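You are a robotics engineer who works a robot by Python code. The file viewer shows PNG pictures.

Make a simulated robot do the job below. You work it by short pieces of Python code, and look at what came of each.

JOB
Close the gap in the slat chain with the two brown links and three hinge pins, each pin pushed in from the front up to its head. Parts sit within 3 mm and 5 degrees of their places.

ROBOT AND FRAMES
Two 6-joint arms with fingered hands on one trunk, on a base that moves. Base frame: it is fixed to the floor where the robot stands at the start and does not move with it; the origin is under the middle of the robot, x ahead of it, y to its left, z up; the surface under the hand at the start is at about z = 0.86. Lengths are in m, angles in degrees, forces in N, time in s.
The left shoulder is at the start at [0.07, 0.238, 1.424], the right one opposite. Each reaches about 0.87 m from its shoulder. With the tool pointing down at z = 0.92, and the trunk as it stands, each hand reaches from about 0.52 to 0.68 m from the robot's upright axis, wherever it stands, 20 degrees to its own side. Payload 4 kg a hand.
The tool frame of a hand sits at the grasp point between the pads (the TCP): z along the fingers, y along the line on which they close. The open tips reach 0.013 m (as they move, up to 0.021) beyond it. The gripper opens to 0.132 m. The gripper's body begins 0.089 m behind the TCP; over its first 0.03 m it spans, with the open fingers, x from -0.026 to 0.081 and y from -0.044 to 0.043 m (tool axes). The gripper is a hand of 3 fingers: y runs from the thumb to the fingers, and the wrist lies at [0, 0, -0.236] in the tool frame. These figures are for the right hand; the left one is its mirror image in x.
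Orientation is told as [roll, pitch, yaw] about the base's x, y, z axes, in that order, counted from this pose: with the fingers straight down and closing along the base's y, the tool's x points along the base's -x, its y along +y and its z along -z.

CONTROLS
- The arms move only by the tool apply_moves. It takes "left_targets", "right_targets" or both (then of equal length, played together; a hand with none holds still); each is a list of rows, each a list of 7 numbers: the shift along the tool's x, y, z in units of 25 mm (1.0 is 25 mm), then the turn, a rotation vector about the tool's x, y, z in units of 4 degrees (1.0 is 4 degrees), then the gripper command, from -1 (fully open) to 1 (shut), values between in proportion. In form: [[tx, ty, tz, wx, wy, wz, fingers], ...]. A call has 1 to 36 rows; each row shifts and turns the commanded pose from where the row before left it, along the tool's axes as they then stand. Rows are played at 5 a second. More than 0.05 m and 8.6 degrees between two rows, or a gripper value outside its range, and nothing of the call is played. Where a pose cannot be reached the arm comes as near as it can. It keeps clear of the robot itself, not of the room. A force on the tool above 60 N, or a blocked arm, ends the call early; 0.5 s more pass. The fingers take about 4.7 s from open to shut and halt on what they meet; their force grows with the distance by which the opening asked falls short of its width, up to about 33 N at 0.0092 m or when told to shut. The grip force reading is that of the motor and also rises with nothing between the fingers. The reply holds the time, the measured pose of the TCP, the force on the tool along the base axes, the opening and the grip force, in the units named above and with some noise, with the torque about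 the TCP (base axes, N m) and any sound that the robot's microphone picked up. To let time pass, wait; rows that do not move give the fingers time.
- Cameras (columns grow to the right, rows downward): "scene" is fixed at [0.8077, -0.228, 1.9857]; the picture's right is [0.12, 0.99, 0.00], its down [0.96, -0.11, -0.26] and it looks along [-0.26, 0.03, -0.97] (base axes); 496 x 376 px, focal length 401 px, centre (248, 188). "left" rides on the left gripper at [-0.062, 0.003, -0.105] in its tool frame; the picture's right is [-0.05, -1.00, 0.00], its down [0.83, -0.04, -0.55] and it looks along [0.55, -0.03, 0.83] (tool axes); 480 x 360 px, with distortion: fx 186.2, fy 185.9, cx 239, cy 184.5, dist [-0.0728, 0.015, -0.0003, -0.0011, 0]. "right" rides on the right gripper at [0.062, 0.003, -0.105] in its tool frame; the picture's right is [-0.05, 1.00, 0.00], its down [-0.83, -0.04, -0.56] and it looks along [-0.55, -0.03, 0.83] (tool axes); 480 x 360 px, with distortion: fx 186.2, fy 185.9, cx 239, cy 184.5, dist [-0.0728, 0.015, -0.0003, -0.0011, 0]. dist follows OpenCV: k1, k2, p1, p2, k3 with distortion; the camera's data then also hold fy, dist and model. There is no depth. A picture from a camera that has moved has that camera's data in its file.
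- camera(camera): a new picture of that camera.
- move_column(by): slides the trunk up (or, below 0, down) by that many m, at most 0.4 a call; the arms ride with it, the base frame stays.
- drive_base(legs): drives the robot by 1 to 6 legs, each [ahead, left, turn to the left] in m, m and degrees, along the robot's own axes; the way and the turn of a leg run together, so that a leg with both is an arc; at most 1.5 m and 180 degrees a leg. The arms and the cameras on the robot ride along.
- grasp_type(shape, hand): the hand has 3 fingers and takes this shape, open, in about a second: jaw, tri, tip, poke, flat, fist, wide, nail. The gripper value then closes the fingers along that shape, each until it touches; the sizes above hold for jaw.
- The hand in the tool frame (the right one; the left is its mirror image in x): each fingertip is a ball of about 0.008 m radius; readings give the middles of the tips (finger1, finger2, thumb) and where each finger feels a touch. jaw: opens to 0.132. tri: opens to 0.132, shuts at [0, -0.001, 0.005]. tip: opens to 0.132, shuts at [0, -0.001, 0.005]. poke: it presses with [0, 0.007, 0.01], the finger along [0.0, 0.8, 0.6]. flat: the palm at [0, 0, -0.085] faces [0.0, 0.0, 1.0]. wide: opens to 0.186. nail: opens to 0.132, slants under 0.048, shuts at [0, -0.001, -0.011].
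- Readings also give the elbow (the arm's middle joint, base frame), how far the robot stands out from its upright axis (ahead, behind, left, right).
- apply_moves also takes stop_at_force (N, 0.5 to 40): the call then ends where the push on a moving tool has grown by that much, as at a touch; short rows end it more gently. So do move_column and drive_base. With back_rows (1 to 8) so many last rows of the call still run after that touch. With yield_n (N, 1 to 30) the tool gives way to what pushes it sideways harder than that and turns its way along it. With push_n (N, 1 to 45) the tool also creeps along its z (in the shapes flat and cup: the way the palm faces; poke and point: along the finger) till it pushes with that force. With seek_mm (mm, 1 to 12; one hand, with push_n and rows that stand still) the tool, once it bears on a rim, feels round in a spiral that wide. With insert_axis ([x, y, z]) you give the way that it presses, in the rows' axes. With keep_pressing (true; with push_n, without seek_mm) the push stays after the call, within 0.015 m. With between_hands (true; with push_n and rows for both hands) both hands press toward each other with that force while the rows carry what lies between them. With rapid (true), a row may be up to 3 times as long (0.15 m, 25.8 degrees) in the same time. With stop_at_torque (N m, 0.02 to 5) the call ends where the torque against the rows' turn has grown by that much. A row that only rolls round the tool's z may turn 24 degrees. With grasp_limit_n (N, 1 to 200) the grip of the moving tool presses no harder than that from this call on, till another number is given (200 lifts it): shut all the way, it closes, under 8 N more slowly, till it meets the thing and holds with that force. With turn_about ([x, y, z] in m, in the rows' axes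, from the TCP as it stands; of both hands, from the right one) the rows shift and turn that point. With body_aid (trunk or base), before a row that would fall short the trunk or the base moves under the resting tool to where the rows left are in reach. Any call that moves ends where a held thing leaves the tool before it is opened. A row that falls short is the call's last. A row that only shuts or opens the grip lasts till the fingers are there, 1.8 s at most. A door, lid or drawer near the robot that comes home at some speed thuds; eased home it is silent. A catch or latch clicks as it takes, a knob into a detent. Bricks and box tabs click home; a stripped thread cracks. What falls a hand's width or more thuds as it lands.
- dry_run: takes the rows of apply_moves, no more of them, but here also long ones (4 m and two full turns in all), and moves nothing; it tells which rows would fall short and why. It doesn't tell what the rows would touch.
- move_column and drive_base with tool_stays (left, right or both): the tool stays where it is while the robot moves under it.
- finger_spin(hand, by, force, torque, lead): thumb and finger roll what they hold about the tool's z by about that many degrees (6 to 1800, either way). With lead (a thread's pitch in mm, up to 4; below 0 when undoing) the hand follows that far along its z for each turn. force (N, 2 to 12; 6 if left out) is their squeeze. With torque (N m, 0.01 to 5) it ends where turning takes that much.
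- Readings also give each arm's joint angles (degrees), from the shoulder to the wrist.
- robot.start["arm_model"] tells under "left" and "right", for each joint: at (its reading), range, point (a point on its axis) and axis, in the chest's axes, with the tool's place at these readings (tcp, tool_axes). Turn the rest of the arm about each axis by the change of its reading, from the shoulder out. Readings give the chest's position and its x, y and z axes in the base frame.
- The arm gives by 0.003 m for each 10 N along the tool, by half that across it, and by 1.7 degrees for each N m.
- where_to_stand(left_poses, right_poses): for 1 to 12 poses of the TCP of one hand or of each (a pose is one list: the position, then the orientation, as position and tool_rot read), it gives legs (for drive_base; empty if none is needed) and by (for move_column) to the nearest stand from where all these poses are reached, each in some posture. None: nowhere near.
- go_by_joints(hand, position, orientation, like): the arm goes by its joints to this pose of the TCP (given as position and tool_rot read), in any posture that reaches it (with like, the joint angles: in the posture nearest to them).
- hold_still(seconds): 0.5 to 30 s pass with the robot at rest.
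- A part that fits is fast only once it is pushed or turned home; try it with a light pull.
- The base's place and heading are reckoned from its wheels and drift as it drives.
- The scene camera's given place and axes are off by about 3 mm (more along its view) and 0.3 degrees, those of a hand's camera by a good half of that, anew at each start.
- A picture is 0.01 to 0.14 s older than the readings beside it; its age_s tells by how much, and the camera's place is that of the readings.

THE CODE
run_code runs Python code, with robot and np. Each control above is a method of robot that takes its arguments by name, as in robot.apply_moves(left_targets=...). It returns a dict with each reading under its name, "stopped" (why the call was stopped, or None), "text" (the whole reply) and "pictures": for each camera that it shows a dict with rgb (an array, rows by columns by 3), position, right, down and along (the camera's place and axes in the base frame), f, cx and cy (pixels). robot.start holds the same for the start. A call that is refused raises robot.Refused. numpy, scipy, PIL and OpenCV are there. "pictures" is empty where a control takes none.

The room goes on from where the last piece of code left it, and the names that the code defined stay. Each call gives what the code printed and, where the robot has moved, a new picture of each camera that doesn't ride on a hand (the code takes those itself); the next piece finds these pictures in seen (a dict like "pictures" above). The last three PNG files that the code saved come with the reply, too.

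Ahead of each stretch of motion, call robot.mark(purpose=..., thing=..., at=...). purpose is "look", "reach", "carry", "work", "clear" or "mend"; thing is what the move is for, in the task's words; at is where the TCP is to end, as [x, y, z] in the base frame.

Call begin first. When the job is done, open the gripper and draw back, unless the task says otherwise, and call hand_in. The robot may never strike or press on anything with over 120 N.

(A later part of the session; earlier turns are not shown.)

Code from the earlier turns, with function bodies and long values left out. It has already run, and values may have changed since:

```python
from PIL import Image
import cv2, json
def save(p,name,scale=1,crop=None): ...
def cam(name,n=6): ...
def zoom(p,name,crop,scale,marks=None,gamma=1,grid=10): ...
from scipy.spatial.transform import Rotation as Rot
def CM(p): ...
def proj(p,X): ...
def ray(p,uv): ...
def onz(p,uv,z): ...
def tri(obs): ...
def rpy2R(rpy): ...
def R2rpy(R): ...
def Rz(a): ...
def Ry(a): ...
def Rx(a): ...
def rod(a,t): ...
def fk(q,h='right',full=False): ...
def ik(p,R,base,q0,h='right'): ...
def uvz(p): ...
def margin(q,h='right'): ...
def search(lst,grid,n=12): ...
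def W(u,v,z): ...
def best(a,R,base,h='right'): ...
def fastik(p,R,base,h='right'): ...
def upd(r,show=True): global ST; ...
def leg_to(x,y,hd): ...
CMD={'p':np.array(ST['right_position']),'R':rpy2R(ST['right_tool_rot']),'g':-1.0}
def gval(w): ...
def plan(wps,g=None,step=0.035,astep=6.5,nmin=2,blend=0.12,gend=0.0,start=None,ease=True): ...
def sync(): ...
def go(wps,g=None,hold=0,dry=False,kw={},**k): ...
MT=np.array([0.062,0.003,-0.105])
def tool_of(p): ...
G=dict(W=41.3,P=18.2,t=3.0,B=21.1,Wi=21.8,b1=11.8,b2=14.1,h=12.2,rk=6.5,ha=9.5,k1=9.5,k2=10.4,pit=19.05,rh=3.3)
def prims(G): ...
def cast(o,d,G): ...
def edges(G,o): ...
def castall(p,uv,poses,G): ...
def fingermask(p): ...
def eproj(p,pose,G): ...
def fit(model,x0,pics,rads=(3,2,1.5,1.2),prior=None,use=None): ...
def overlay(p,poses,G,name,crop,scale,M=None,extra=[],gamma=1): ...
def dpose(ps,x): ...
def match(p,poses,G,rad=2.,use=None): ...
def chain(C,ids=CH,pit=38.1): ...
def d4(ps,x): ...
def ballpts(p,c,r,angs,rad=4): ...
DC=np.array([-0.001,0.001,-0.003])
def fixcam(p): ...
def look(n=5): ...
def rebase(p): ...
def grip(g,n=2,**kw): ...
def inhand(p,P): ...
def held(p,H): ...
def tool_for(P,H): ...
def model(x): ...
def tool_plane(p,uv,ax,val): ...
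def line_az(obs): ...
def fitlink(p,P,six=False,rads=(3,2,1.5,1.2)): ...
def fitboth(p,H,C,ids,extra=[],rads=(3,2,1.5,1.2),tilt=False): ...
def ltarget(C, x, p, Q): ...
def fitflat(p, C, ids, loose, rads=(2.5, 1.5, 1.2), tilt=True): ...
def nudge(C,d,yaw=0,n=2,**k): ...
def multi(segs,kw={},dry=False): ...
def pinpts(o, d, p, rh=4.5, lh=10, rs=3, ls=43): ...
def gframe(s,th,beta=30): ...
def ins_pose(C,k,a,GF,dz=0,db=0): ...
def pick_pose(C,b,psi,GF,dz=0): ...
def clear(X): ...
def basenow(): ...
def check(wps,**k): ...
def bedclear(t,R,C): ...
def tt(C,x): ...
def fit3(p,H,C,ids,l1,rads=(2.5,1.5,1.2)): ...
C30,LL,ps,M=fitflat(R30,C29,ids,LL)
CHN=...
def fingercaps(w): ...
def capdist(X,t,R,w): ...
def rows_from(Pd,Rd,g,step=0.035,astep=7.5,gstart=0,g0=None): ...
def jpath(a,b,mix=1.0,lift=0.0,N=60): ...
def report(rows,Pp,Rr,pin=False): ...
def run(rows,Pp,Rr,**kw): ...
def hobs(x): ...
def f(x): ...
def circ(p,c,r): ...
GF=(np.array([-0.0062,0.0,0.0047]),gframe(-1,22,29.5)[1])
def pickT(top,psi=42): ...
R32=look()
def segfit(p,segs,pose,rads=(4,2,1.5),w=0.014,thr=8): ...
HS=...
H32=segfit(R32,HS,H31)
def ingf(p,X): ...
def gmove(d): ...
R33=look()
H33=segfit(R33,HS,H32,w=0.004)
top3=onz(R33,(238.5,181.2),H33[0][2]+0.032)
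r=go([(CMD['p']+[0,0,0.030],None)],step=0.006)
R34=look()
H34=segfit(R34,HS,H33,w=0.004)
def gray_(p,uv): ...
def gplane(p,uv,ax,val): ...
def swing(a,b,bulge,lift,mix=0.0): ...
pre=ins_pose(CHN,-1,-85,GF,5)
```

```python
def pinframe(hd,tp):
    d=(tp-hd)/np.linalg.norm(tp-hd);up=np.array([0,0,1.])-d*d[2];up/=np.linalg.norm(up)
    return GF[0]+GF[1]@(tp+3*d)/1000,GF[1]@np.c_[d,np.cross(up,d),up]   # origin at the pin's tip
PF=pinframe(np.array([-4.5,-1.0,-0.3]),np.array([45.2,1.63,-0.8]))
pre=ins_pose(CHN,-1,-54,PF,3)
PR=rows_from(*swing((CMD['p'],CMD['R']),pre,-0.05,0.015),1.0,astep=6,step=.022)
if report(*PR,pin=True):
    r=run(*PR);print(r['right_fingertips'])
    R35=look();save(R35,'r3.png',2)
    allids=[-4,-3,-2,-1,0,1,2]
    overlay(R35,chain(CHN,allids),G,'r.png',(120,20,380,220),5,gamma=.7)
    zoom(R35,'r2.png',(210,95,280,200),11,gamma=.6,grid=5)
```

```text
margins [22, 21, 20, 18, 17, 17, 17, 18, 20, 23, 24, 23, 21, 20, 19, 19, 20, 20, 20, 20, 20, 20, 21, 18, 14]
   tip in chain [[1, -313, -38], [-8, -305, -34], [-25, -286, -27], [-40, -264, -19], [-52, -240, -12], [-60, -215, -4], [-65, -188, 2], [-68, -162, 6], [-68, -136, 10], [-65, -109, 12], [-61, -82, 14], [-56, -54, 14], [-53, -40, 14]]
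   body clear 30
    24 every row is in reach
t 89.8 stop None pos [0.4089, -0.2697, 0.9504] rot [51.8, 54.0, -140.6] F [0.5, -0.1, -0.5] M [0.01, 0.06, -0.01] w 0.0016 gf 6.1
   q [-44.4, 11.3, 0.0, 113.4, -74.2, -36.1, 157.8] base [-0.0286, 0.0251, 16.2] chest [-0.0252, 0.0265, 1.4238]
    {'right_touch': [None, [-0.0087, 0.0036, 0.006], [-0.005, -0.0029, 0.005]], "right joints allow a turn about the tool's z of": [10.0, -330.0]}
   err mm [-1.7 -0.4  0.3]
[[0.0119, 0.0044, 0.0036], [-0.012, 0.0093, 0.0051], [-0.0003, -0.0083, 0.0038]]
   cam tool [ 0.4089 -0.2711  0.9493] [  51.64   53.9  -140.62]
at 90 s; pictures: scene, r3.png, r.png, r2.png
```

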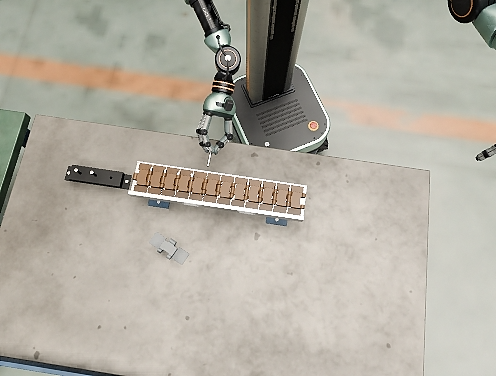

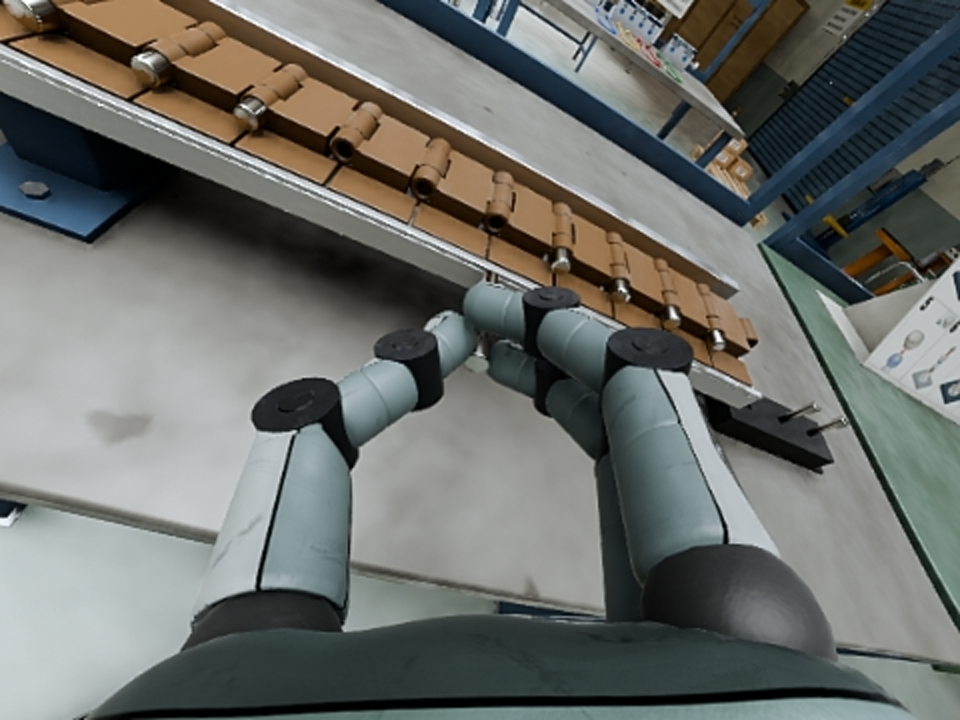

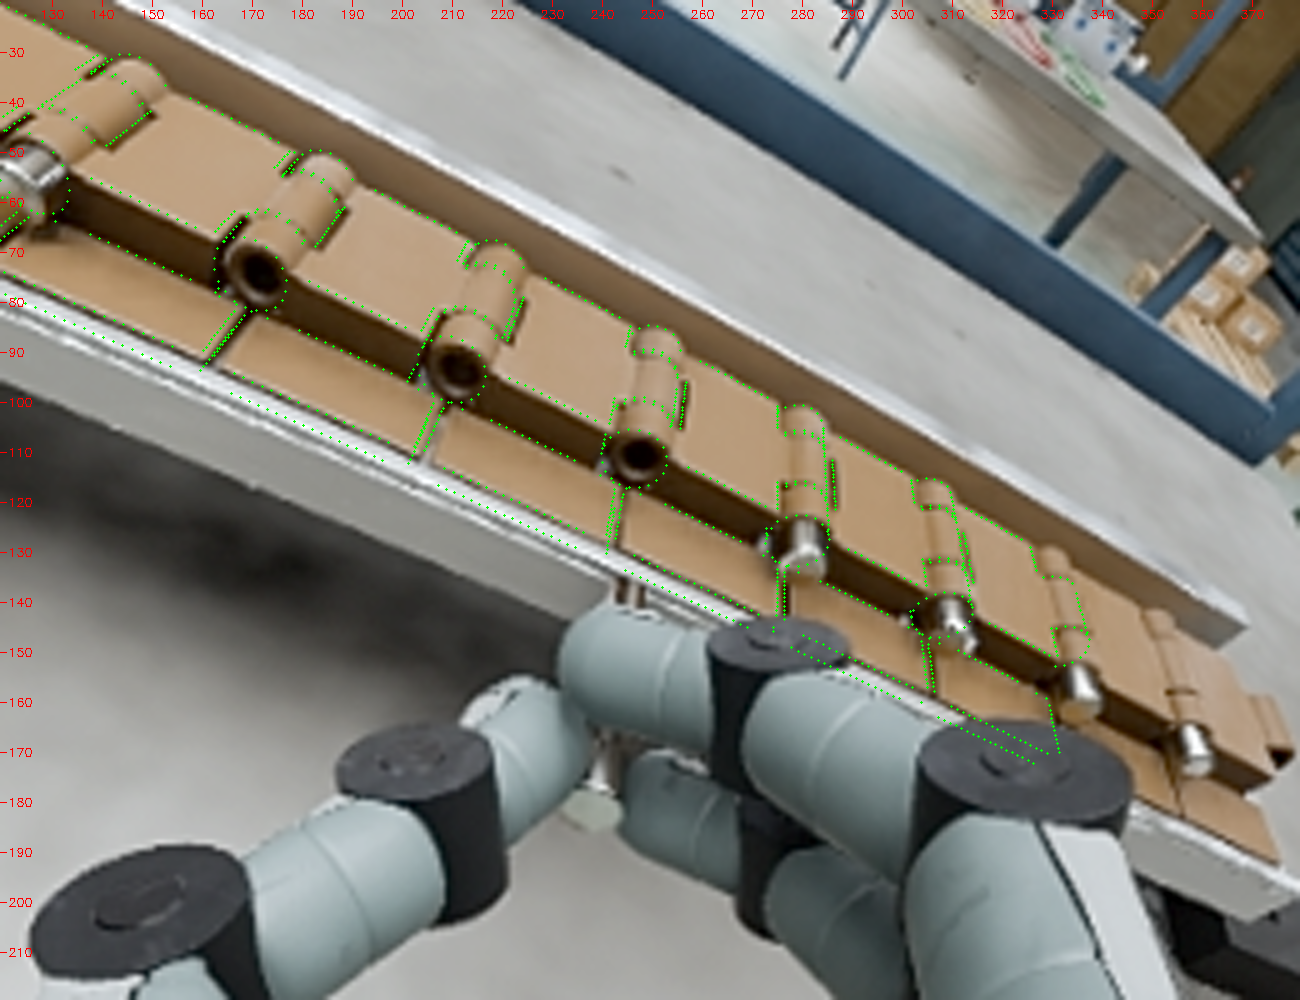

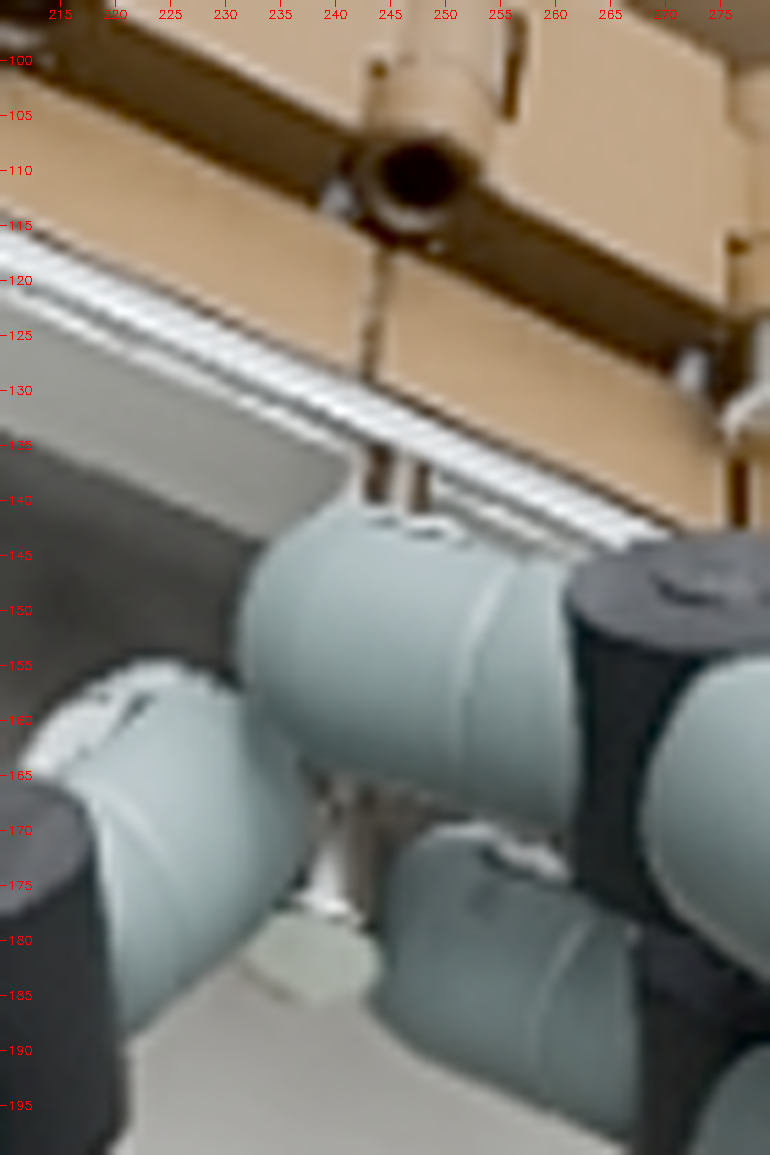

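```python
fids=[-4,-3,-2,1,2,3]
def inch(C,X): return (X-C[0])@C[1]*1000
def chainfit(p,C=None):
    global LL
    Cn,L2,ps,M=fitflat(p,C or CHN,fids,LL,rads=(3,2,1.5,1.2),tilt=False);return Cn,L2,ps,M
C35,L2,ps,M=chainfit(R35);print('tip in chain',inch(C35,held(R35,PF)[0]))
rebase(R35)
robot.mark(purpose='work',thing='first hinge pin',at=[float(a) for a in ins_pose(C35,-1,-5,PF)[0]])
r=go([ins_pose(C35,-1,-28,PF,1.5)],step=0.008)
R36=look(8);C36,L2,ps,M=chainfit(R36);T=held(R36,PF);print('tip in chain',inch(C36,T[0]),T[1][:,0]@C36[1])
def pinmarks(p,PF):
    T=held(p,PF);d=T[1][:,0];return pinpts(T[0]-d*0.0427,d,p,rh=4.75,ls=39.7)[:-1]+[circ(p,PF[0]-PF[1][:,0]*.003,.003)]
def holemarks(p,C,k,db=0):
    a=np.linspace(0,2*np.pi,40);return [proj(p,C[0]+np.c_[a*0-21.2,k*38.1+db+r_*np.cos(a),10+r_*np.sin(a)]@C[1].T/1000) for r_ in (5,)]
zoom(R36,'r.png',(220,105,275,195),13,gamma=.7,grid=5,marks=pinmarks(R36,PF)+holemarks(R36,C36,-1));zoom(R36,'r2.png',(228,108,266,146),24,gamma=.7,grid=5)
```

```text
fit n 844 rms 0.39 med 0.25
   chain dx [ 0.54 -1.14 -0.4   0.13  0.    0.  ] links [[-0.4, -19.35, 0.06], [0.04, 19.02, 1.25]]
tip in chain [-55.8278 -38.6569  12.6367]
t 91.3 stop None pos [0.437, -0.2771, 0.9493] rot [51.2, 54.3, -141.4] F [-0.3, 0.5, -0.3] M [0.0, -0.01, 0.01] w 0.0016 gf 6.0
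   q [-40.3, 14.4, 0.0, 111.5, -68.3, -37.1, 154.9] base [-0.0286, 0.0251, 16.2] chest [-0.025, 0.0263, 1.4238]
    {'right_touch': [None, [-0.0089, 0.0035, 0.0065], [-0.005, -0.0045, 0.0056]], "right joints allow a turn about the tool's z of": [10.0, -320.0]}
   rows 6 err mm [1.  0.5 1.1]
   cam tool [ 0.4363 -0.2771  0.9483] [  51.18   54.24 -141.36]
   fit n 740 rms 0.37 med 0.23
   chain dx [-0.58 -0.29 -0.29 -0.02 -0.    0.  ] links [[-0.3, -19.36, -0.27], [0.03, 18.95, 1.09]]
tip in chain [-26.5902 -38.4977  11.4087] [ 1.      0.0009 -0.001 ]
at 91 s; pictures: scene, r.png, r2.png
```

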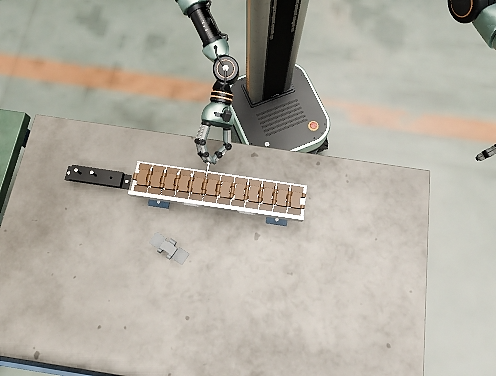

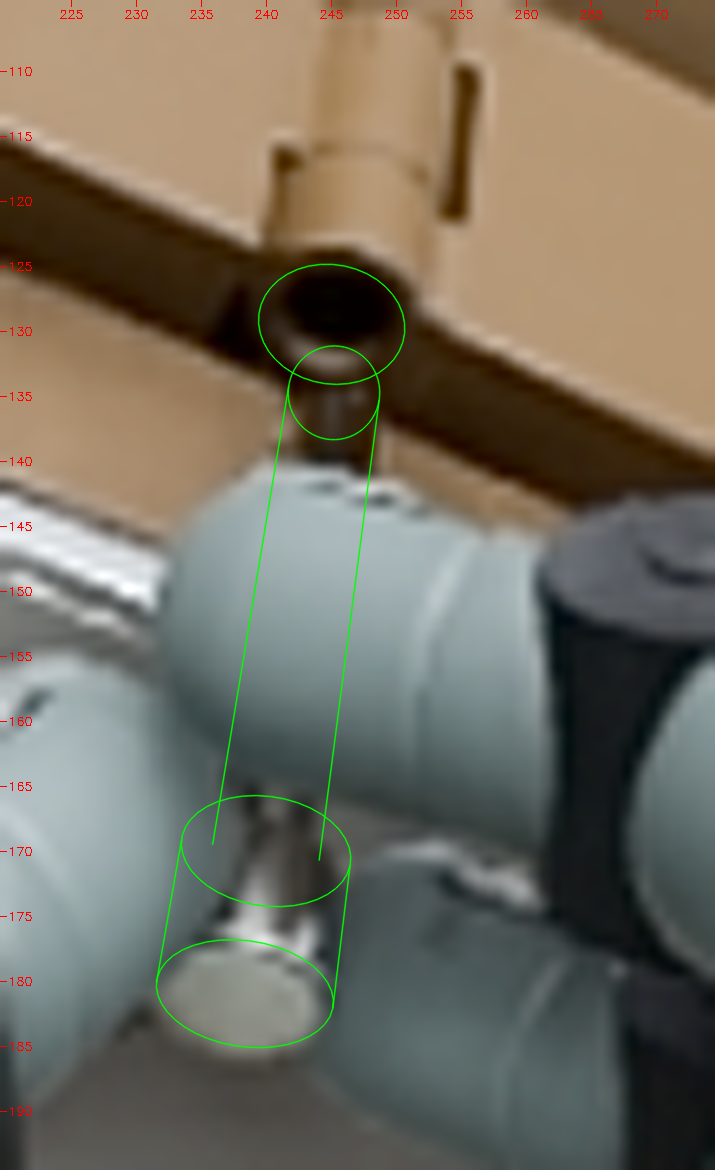

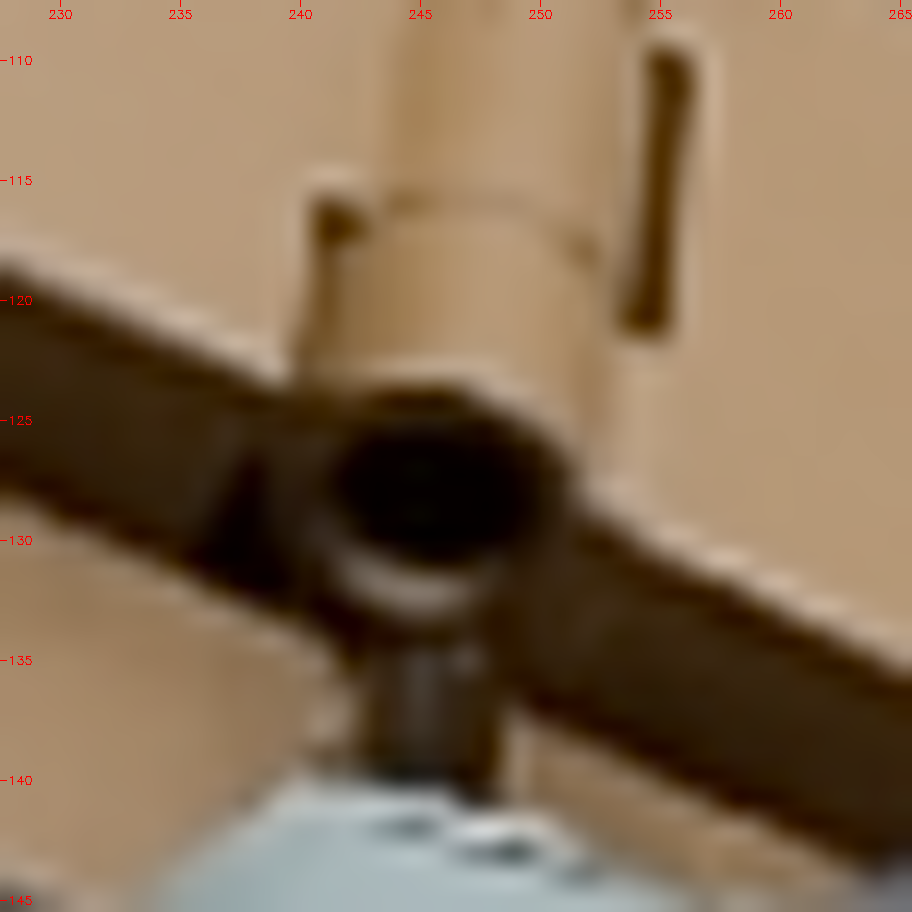

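```python
for uv in [(245.2,134.7),(244.9,136.0),(244.8,137),(244.7,138)]: print(uv,gplane(R36,uv,0,45.2))
print('head',gplane(R36,(238.0,181.7),0,-4.5))
ims=[]
for p in (R34,R35,R36):
    im=p['rgb'][122:146,234:256].astype(float)/255;ims.append(cv2.resize((255*im**0.45).astype(np.uint8),None,fx=20,fy=20,interpolation=cv2.INTER_CUBIC))
ims2=[]
for p in (R34,R35,R36):
    im=p['rgb'][164:190,228:250].astype(float)/255;ims2.append(cv2.resize((255*im**0.7).astype(np.uint8),None,fx=20,fy=20,interpolation=cv2.INTER_CUBIC))
Image.fromarray(np.vstack([np.hstack(ims),np.hstack(ims2)])).save('r.png')
print(R35['rgb'][127:141,239:252].mean(2).astype(int));print(R36['rgb'][127:141,239:252].mean(2).astype(int))
```

```text
(245.2, 134.7) [45.2     1.6361 -0.7656]
(244.9, 136.0) [45.2     1.242  -2.1496]
(244.8, 137) [45.2     0.8385 -3.1653]
(244.7, 138) [45.2     0.4308 -4.1918]
head [-4.5    -1.0886 -1.0192]
[[108 131 133 107  46  78 126 118 116 117 117 116 114]
 [ 97  76  99  88  45  98 131 122 119 120 120 118 119]
 [174 127 107  79  34  92 137 134 125 120 120 120 118]
 [193 189 179 164  97  49  56 100 141 134 125 121 118]
 [239 219 190 193 188 174 106  45  39  92 147 136 124]
 [ 95 223 239 219 193 194 199 192 100  31  32  93 143]
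 [ 77  66  95 199 227 217 200 197 199 189 117  42  44]
 [169  97  71  63 110 181 208 205 202 199 197 180 116]
 [120 151 125  90  43  31  75 155 192 215 209 201 193]
 [ 80  83 105 121  60  12  30  96 102 130 184 220 211]
 [ 83  77  85 121  72  24  47 120  87  27  90 135 170]
 [ 83  77  99 142  43  26  64 135  84  29 124  70  82]
 [ 78  79 130 154  32  24  83 143  74  32 145 156 107]
 [ 81 121 158 165  62  37  96 139  63  29  80  93 115]]
[[ 10  13  10   2   0   0   1   0   0   0   3   9  31]
 [  8  10   6   1   0   0   0   0   0   0   1   6  26]
 [  7  10  14   5   0   0   1   0   0   0   1   6  18]
 [  4  10  20  16   4   1   0   0   0   1   3   9  16]
 [  1   6  12  40  48  26  10   6   8  15   9  13  18]
 [  1   5   6  28  64  79  81  68  40  20  14  15  17]
 [ 18  10   3   4  12  33  46  38  23  10  11  15  15]
 [ 87  52  21   4   6   6  10  10  16   9  10  15  16]
 [ 82  85  68  14  14  14  28  24  38  14  10  12  14]
 [ 81  81  69  42  24  18  32  20  17  12   9   8  11]
 [ 83  83  90  70  22  18  28  18  15  16  29   8   7]
 [ 85  84  96  61  20  18  23  17  14  16  70  53  29]
 [ 85  76  50  42  15  11  15  13  11  15  85  73  74]
 [ 89 116  88  76  48  22  21  19   6  25  86  68  78]]
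at 91 s; pictures: r.png
```

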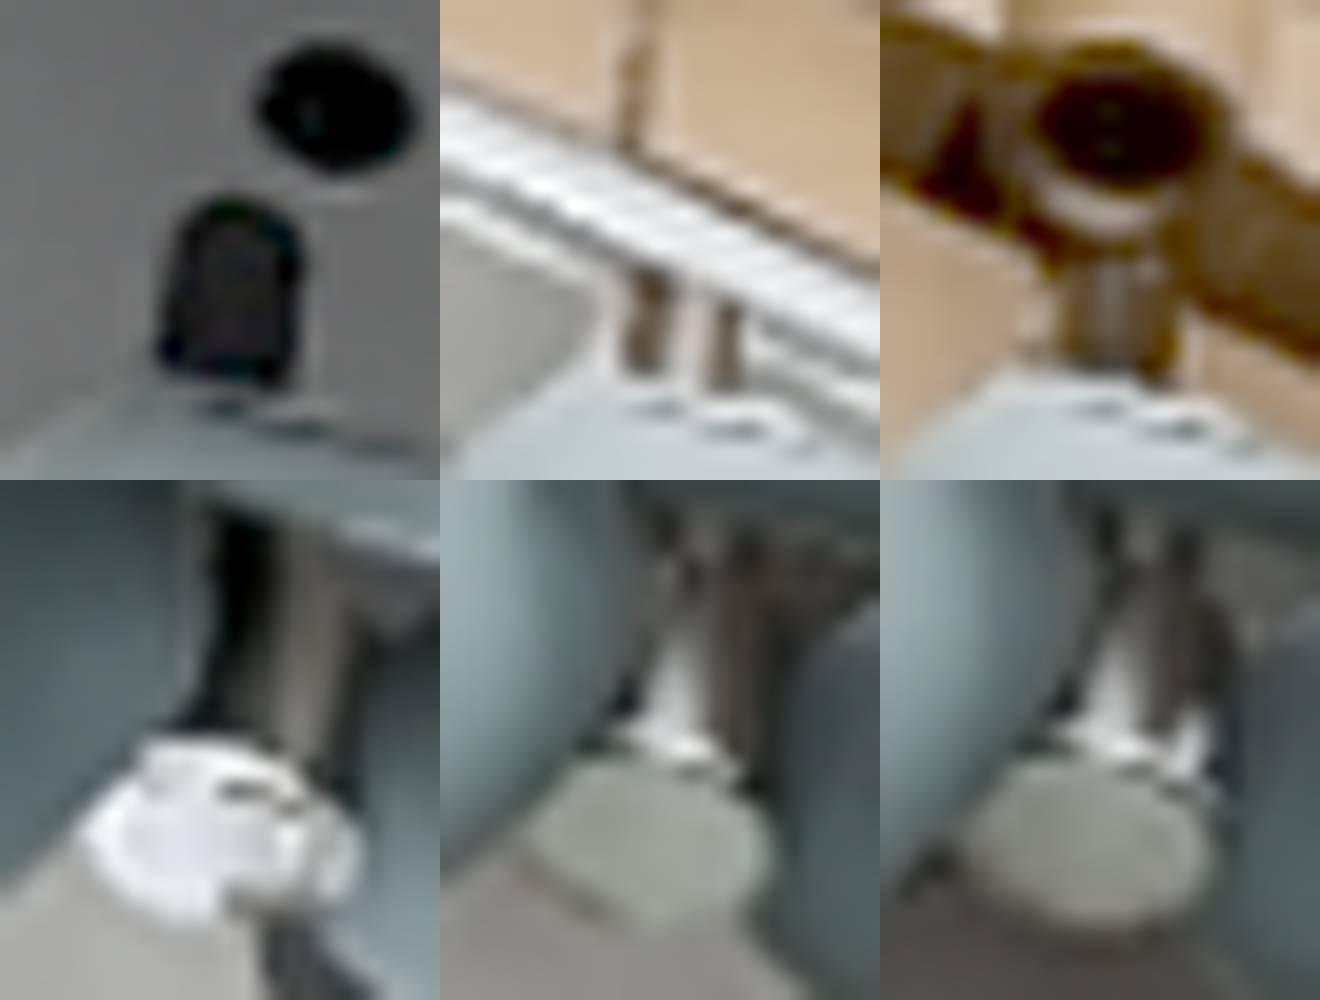

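```python
PF=pinframe(np.array([-4.7,-1.05,-0.6]),np.array([45.0,0.55,-3.9]))
rebase(R36);print('tip',inch(C36,held(R36,PF)[0]))
r=multi([dict(wps=[ins_pose(C36,-1,-25,PF,0.1)],nmin=3,ease=False),dict(wps=[ins_pose(C36,-1,-16,PF,0.1)],step=0.002,ease=False)],kw=dict(stop_at_force=3))
R37=look(8);C37,L2,ps,M=chainfit(R37);T=held(R37,PF);print('tip in chain',inch(C37,T[0]),T[1][:,0]@C37[1])
zoom(R37,'r.png',(220,105,275,195),13,gamma=.7,grid=5,marks=pinmarks(R37,PF)+holemarks(R37,C37,-1));zoom(R37,'r2.png',(228,112,266,150),24,gamma=.55,grid=5)
S3=cam('scene');zoom(S3,'s.png',(180,140,240,210),12)
```

```text
tip [-26.8235 -39.6185   8.1347]
t 93.4 stop None pos [0.4486, -0.2787, 0.949] rot [55.8, 56.0, -136.5] F [0.3, -0.2, 0.1] M [-0.01, -0.03, 0.0] w 0.0016 gf 6.4
   q [-38.7, 14.7, 0.0, 108.2, -75.4, -35.7, 161.7] base [-0.0286, 0.0251, 16.2] chest [-0.025, 0.0264, 1.4238]
    {'right_touch': [None, [-0.0093, 0.0042, 0.0061], [-0.0051, -0.0039, 0.0055]], "right joints allow a turn about the tool's z of": [10.0, -330.0]}
   rows 8 err mm [2.3 0.6 1.7]
   cam tool [ 0.4476 -0.279   0.9476] [  55.75   55.87 -136.51]
   fit n 634 rms 0.36 med 0.21
   chain dx [-0.06 -0.45 -0.19  0.06 -0.   -0.  ] links [[-0.41, -19.3, -0.25], [0.04, 18.96, 0.88]]
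tip in chain [-15.4176 -37.3115  10.1301] [ 1.     -0.0018 -0.0035]
at 93 s; pictures: scene, r.png, r2.png, s.png
```

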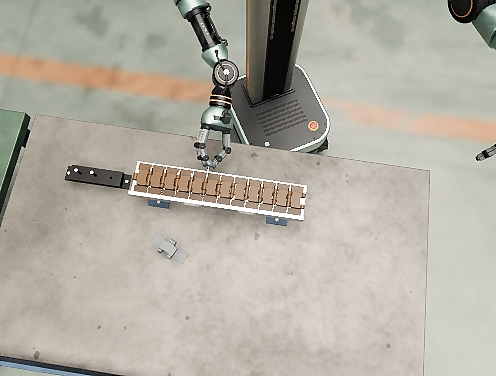

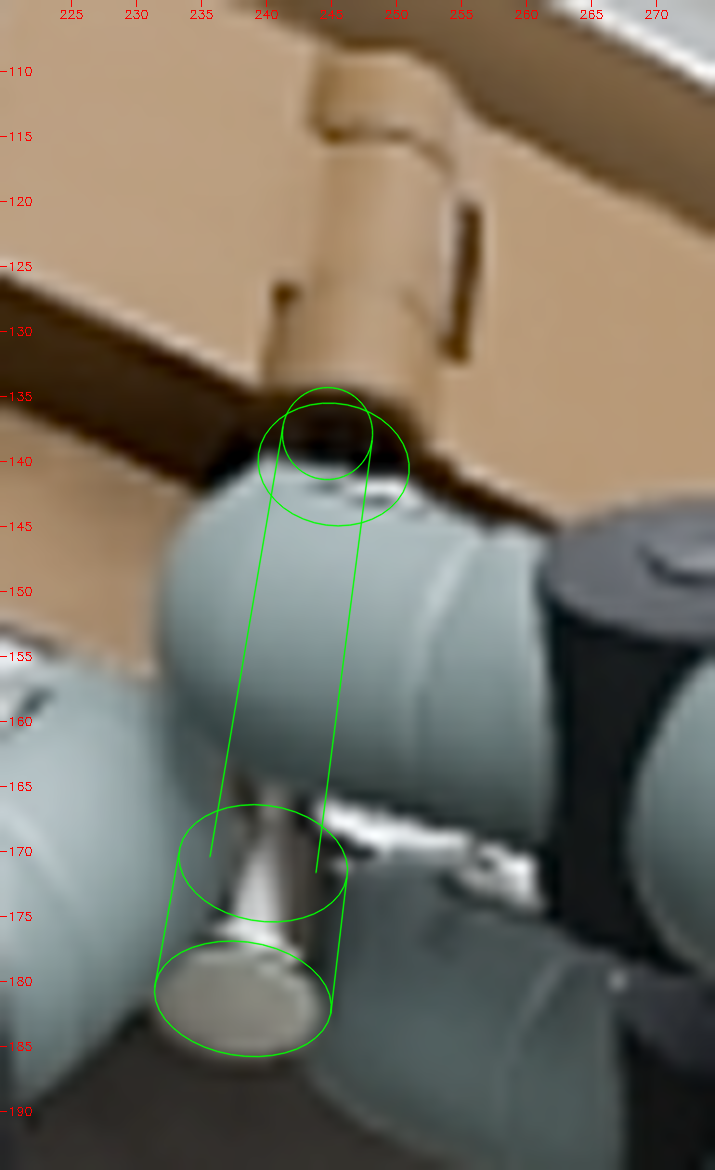

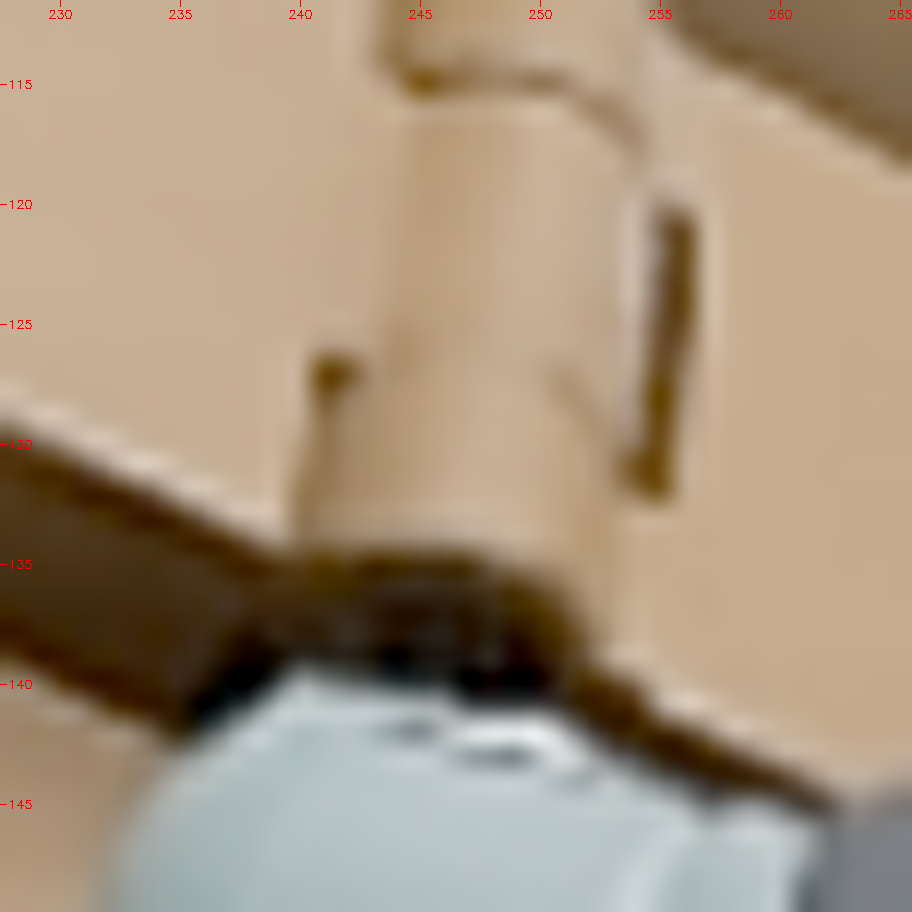

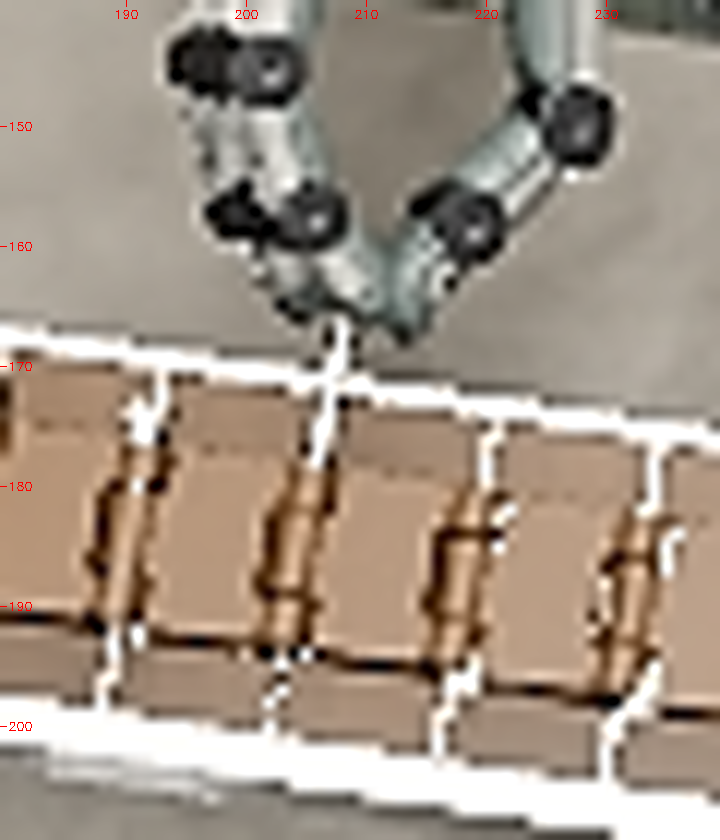

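```python
rebase(R37);M3=C37[1]/1000;p0=CMD['p']
r=multi([dict(wps=[(p0+M3@[2,-0.7,0],None)],nmin=1,ease=False),dict(wps=[(p0+M3@[12.5,-0.7,0],None)],step=0.002,ease=False)],kw=dict(stop_at_force=4))
R38=look(8);C38,L2,ps,M=chainfit(R38);T=held(R38,PF);print('tip in chain',inch(C38,T[0]),T[1][:,0]@C38[1])
print('tips',[inch(C38,R38['t']+R38['R']@np.array(q)).round(1) for q in r['right_fingertips']])
zoom(R38,'r.png',(210,105,285,195),12,gamma=.7,grid=5,marks=pinmarks(R38,PF)+holemarks(R38,C38,-1))
S3=cam('scene');zoom(S3,'s.png',(180,140,240,210),12)
```

```text
t 95.1 stop None pos [0.4577, -0.2819, 0.9493] rot [55.7, 56.1, -136.5] F [0.2, -0.1, -1.2] M [-0.02, -0.03, -0.01] w 0.0016 gf 6.3
   q [-37.2, 16.0, 0.0, 107.6, -73.0, -35.9, 160.4] base [-0.0286, 0.0251, 16.2] chest [-0.025, 0.0264, 1.4238]
    {'right_touch': [None, [-0.0091, 0.0036, 0.0063], [-0.0048, -0.0032, 0.0037]], "right joints allow a turn about the tool's z of": [10.0, -330.0]}
   rows 7 err mm [-1.8  1.1  1.7]
   cam tool [ 0.4586 -0.282   0.9489] [  55.62   55.91 -136.64]
   fit n 590 rms 0.42 med 0.28
   chain dx [-0.57 -0.28 -0.24 -0.02 -0.   -0.  ] links [[-0.6, -19.51, -0.59], [-0.06, 18.8, 0.8]]
tip in chain [ -3.505  -37.5434  11.4534] [ 1.     -0.0008 -0.0042]
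tips [array([-46.9, -31.8,  29.9]), array([-51.8, -47.6,  11.9]), array([-51.5, -24.5,  12.2])]
at 95 s; pictures: scene, r.png, s.png
```

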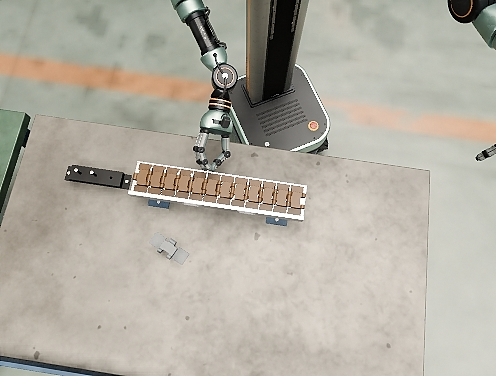

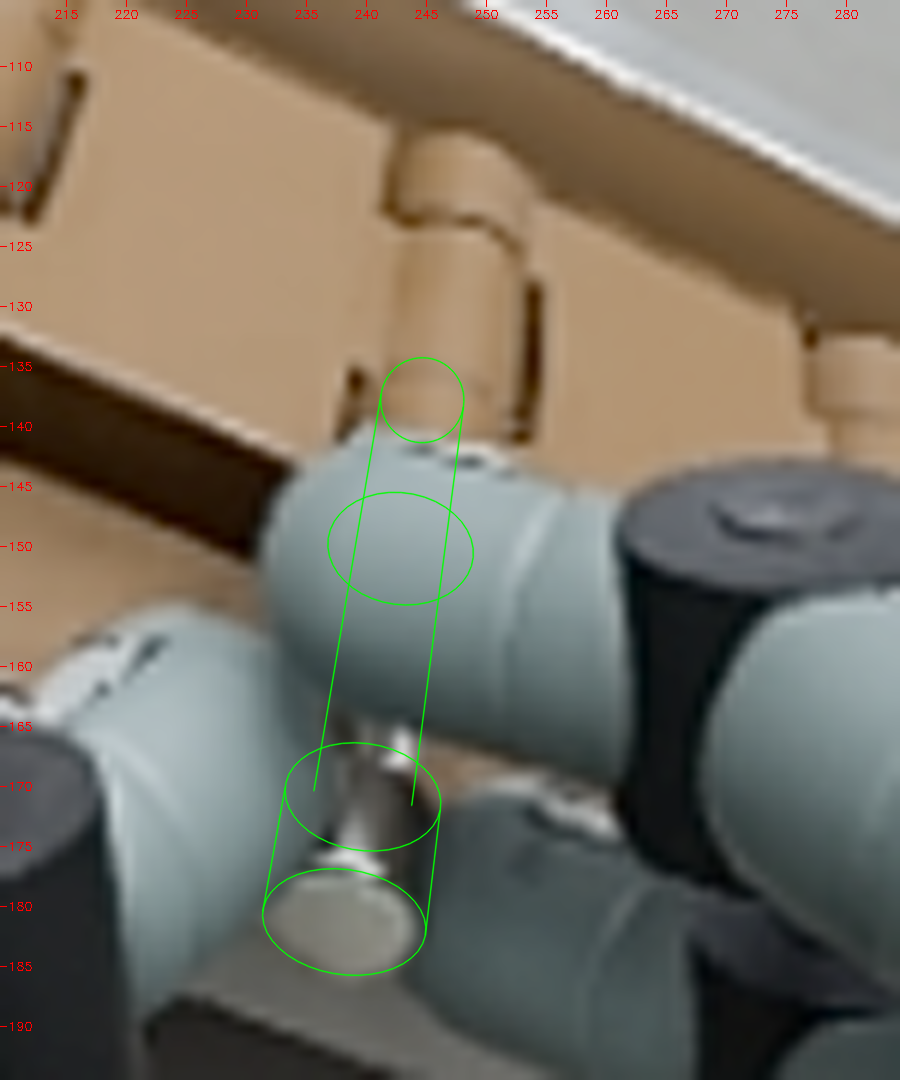

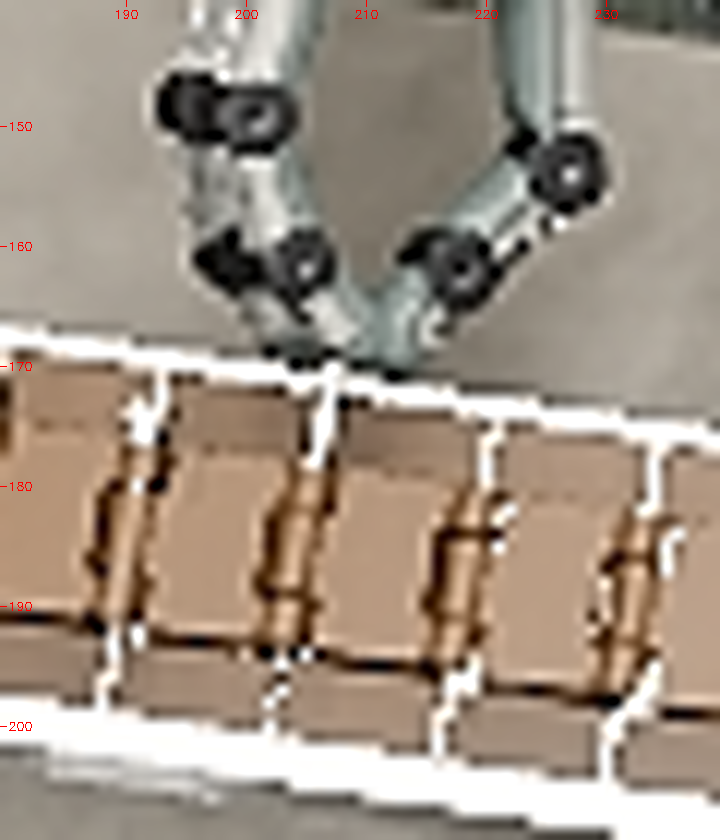

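```python
rebase(R38);M3=C38[1]/1000;p0=CMD['p'];Rp=CMD['R']
F2=np.array([-0.012,0.009,0.005])
def f2pose(C,k,a,z,R,db=0): return (dpose(C,[a,k*38.1+db,z,0,0,0])[0]-R@F2,R)
Rq=Rot.from_rotvec(np.radians(4)*C38[1][:,0]).as_matrix()@Rp
t,_=f2pose(C38,-1,-39.2,12.8,Rq);print([inch(C38,t+Rq@np.array(q)).round(1) for q in ([0.012,.009,.005],[0,-.010,.004],[0,-.022,-.015],[-.012,.0265,-.008])],best(t,Rq,basenow()),best(*f2pose(C38,-1,-68,12.8,Rq),basenow()))
segs=[dict(wps=[(p0+M3@[-1,-0.7,0.3],None)],g=gval(0.013),nmin=2,ease=False,hold=1),dict(wps=[(p0+M3@[-16,-0.7,0.3],None)],step=0.006,ease=False),dict(wps=[f2pose(C38,-1,-68,12.8,Rq)],g=gval(0.002),nmin=3,ease=False)]
multi(segs,dry=True)
```

```text
[array([-32.2, -28. ,  33.4]), array([-39.1, -15.8,  15.8]), array([-58.6,  -4.8,  17.1]), array([-49.3, -53.9,  23.9])] (np.float64(9.99448610564616), array([-35.0476,  16.876 ,   0.    , 106.4359, -70.0445, -34.9126, 162.0055])) (np.float64(7.370879355453155), array([-39.0183,  14.1172,   0.    , 108.7506, -75.1492, -34.63  , 164.6291]))
9 every row is in reach
right fingertips at the last pose, as now bent (base frame): [[0.453, -0.271, 0.961], [0.445, -0.284, 0.941], [0.451, -0.262, 0.944]]
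at 95 s; pictures: scene
```

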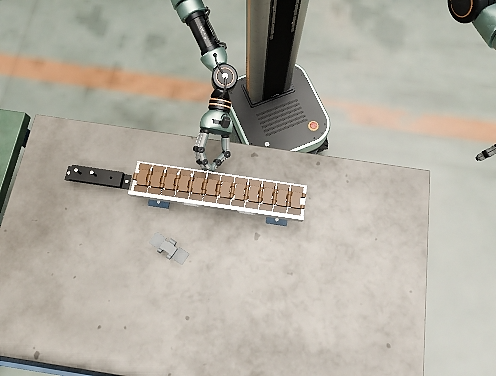

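```python
robot.mark(purpose='work',thing='first hinge pin',at=[float(a) for a in t])
r=multi(segs);print(r['right_fingertips'])
R39=look(8);C39,L2,ps,M=chainfit(R39)
def tipsch(p,C,r): print('   tips',[inch(C,p['t']+p['R']@np.array(q)).round(1).tolist() for q in r['right_fingertips']],'F2',inch(C,p['t']+p['R']@F2).round(1))
tipsch(R39,C39,r)
def pinat(p,C,k,a): return pinpts(dpose(C,[a,k*38.1,10,0,0,0])[0],C[1][:,0],p,rh=4.75,ls=max(0.01,-21.2-a))
zoom(R39,'r.png',(210,105,295,195),11,gamma=.7,grid=5,marks=pinat(R39,C39,-1,-46.2))
S3=cam('scene');zoom(S3,'s.png',(180,140,240,210),12)
```

```text
t 98.2 stop None pos [0.4456, -0.2709, 0.9517] rot [52.5, 59.4, -139.4] F [-0.2, -0.5, 0.5] M [-0.01, 0.01, -0.02] w 0.0001 gf 6.6
   q [-39.1, 13.8, 0.0, 108.8, -76.7, -34.5, 165.6] base [-0.0286, 0.0251, 16.2] chest [-0.025, 0.0265, 1.4238]
    {"right joints allow a turn about the tool's z of": [0.0, -330.0]}
   rows 9 err mm [ 0.3 -1.5  0.9]
[[0.0118, 0.0051, 0.0053], [-0.0123, 0.0053, 0.0049], [-0.0004, -0.0051, 0.0027]]
   cam tool [ 0.4448 -0.2705  0.9501] [  52.26   59.42 -139.54]
   fit n 721 rms 0.36 med 0.26
   chain dx [-1.12 -0.65 -0.47  0.06 -0.   -0.  ] links [[-0.5, -19.21, -0.5], [-0.05, 19.13, 0.97]]
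   tips [[-61.0, -25.3, 31.2], [-68.3, -35.6, 10.6], [-68.2, -21.1, 17.4]] F2 [-67.6 -38.8  12.3]
at 98 s; pictures: scene, r.png, s.png
```

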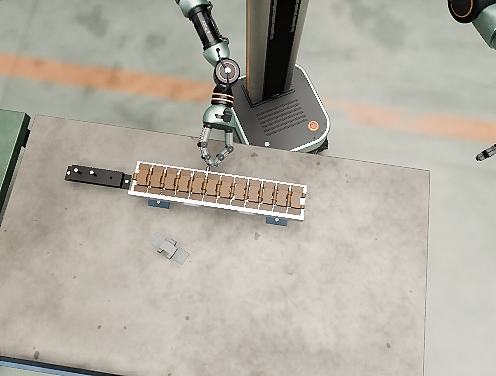

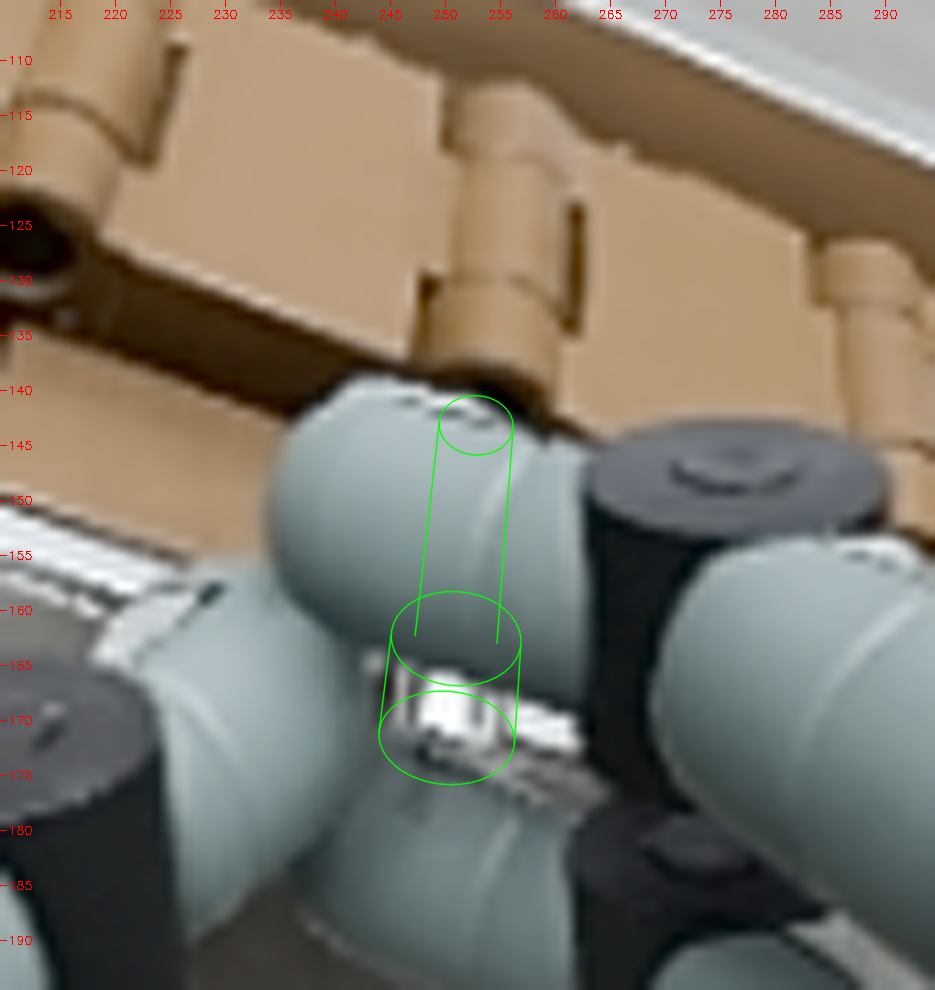

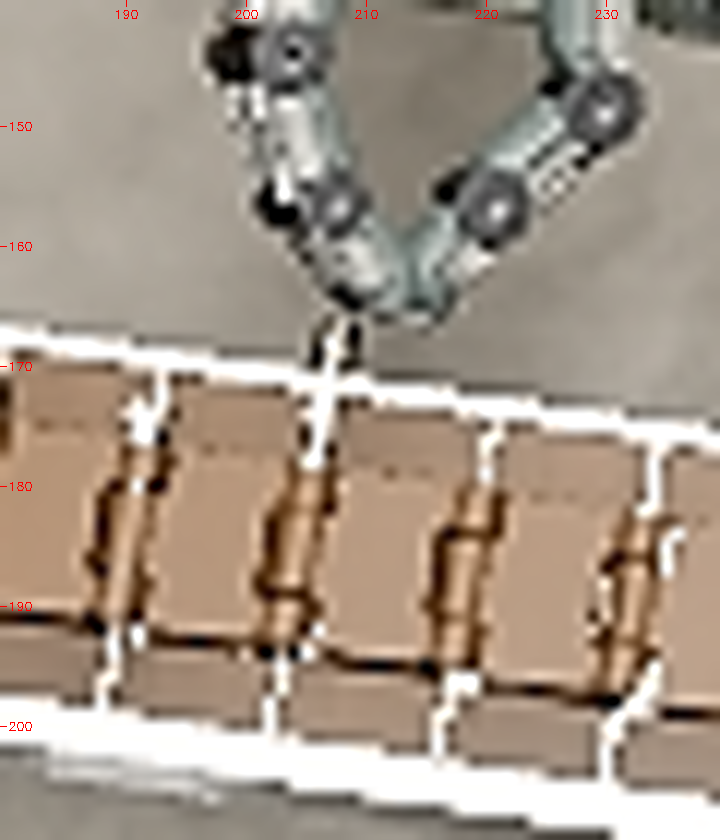

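```python
F2=np.array([-0.012,0.0053,0.005]);rebase(R39);Rq=CMD['R']
segs=[dict(wps=[f2pose(C39,-1,-67.5,9.8,Rq)],nmin=1,ease=False),dict(wps=[f2pose(C39,-1,-55,10.3,Rq)],step=0.004,ease=False),dict(wps=[f2pose(C39,-1,-48,12.6,Rq)],step=0.003,ease=False),dict(wps=[f2pose(C39,-1,-36,12.6,Rq)],step=0.002,ease=False)]
r=multi(segs,kw=dict(stop_at_force=10))
R40=look(8);C40,L2,ps,M=chainfit(R40);tipsch(R40,C40,r)
zoom(R40,'r.png',(200,115,300,205),11,gamma=.7,grid=5,marks=pinat(R40,C40,-1,-21.2))
S3=cam('scene');zoom(S3,'s.png',(180,140,240,210),12)
```

```text
t 100.1 stop stopped in row 7 (right hand): the force on the tool changed by as much as was asked; the commanded pose now lies on the row's line, as far along as the tool got pos [0.453, -0.2749, 0.9501] rot [51.9, 59.2, -140.1] F [-5.2, 1.8, -0.5] M [0.02, 0.02, -0.04] w 0.0001 gf 2.8
   q [-38.0, 14.9, 0.0, 108.1, -74.4, -34.8, 164.5] base [-0.0286, 0.0251, 16.2] chest [-0.0255, 0.0267, 1.424]
    {'right_touch': [None, [-0.0083, 0.0024, 0.0087], None], "right joints allow a turn about the tool's z of": [0.0, -330.0], 'stopped in row 7 (right hand)': "the force on the tool changed by as much as was asked; the commanded pose now lies on the row's line, as far along as the tool got"}
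   rows 15 err mm [-22.1   6.6  -1.8]
   cam tool [ 0.452  -0.2738  0.9474] [  51.86   59.15 -140.01]
   fit n 687 rms 0.38 med 0.27
   chain dx [-0.87  0.03 -1.68  0.19 -0.    0.  ] links [[0.12, -19.15, -0.3], [-0.13, 18.93, 0.83]]
   tips [[-53.5, -27.1, 29.6], [-63.3, -33.9, 8.3], [-59.9, -21.5, 15.4]] F2 [-60.7 -37.3   9.3]
at 100 s; pictures: scene, r.png, s.png
```

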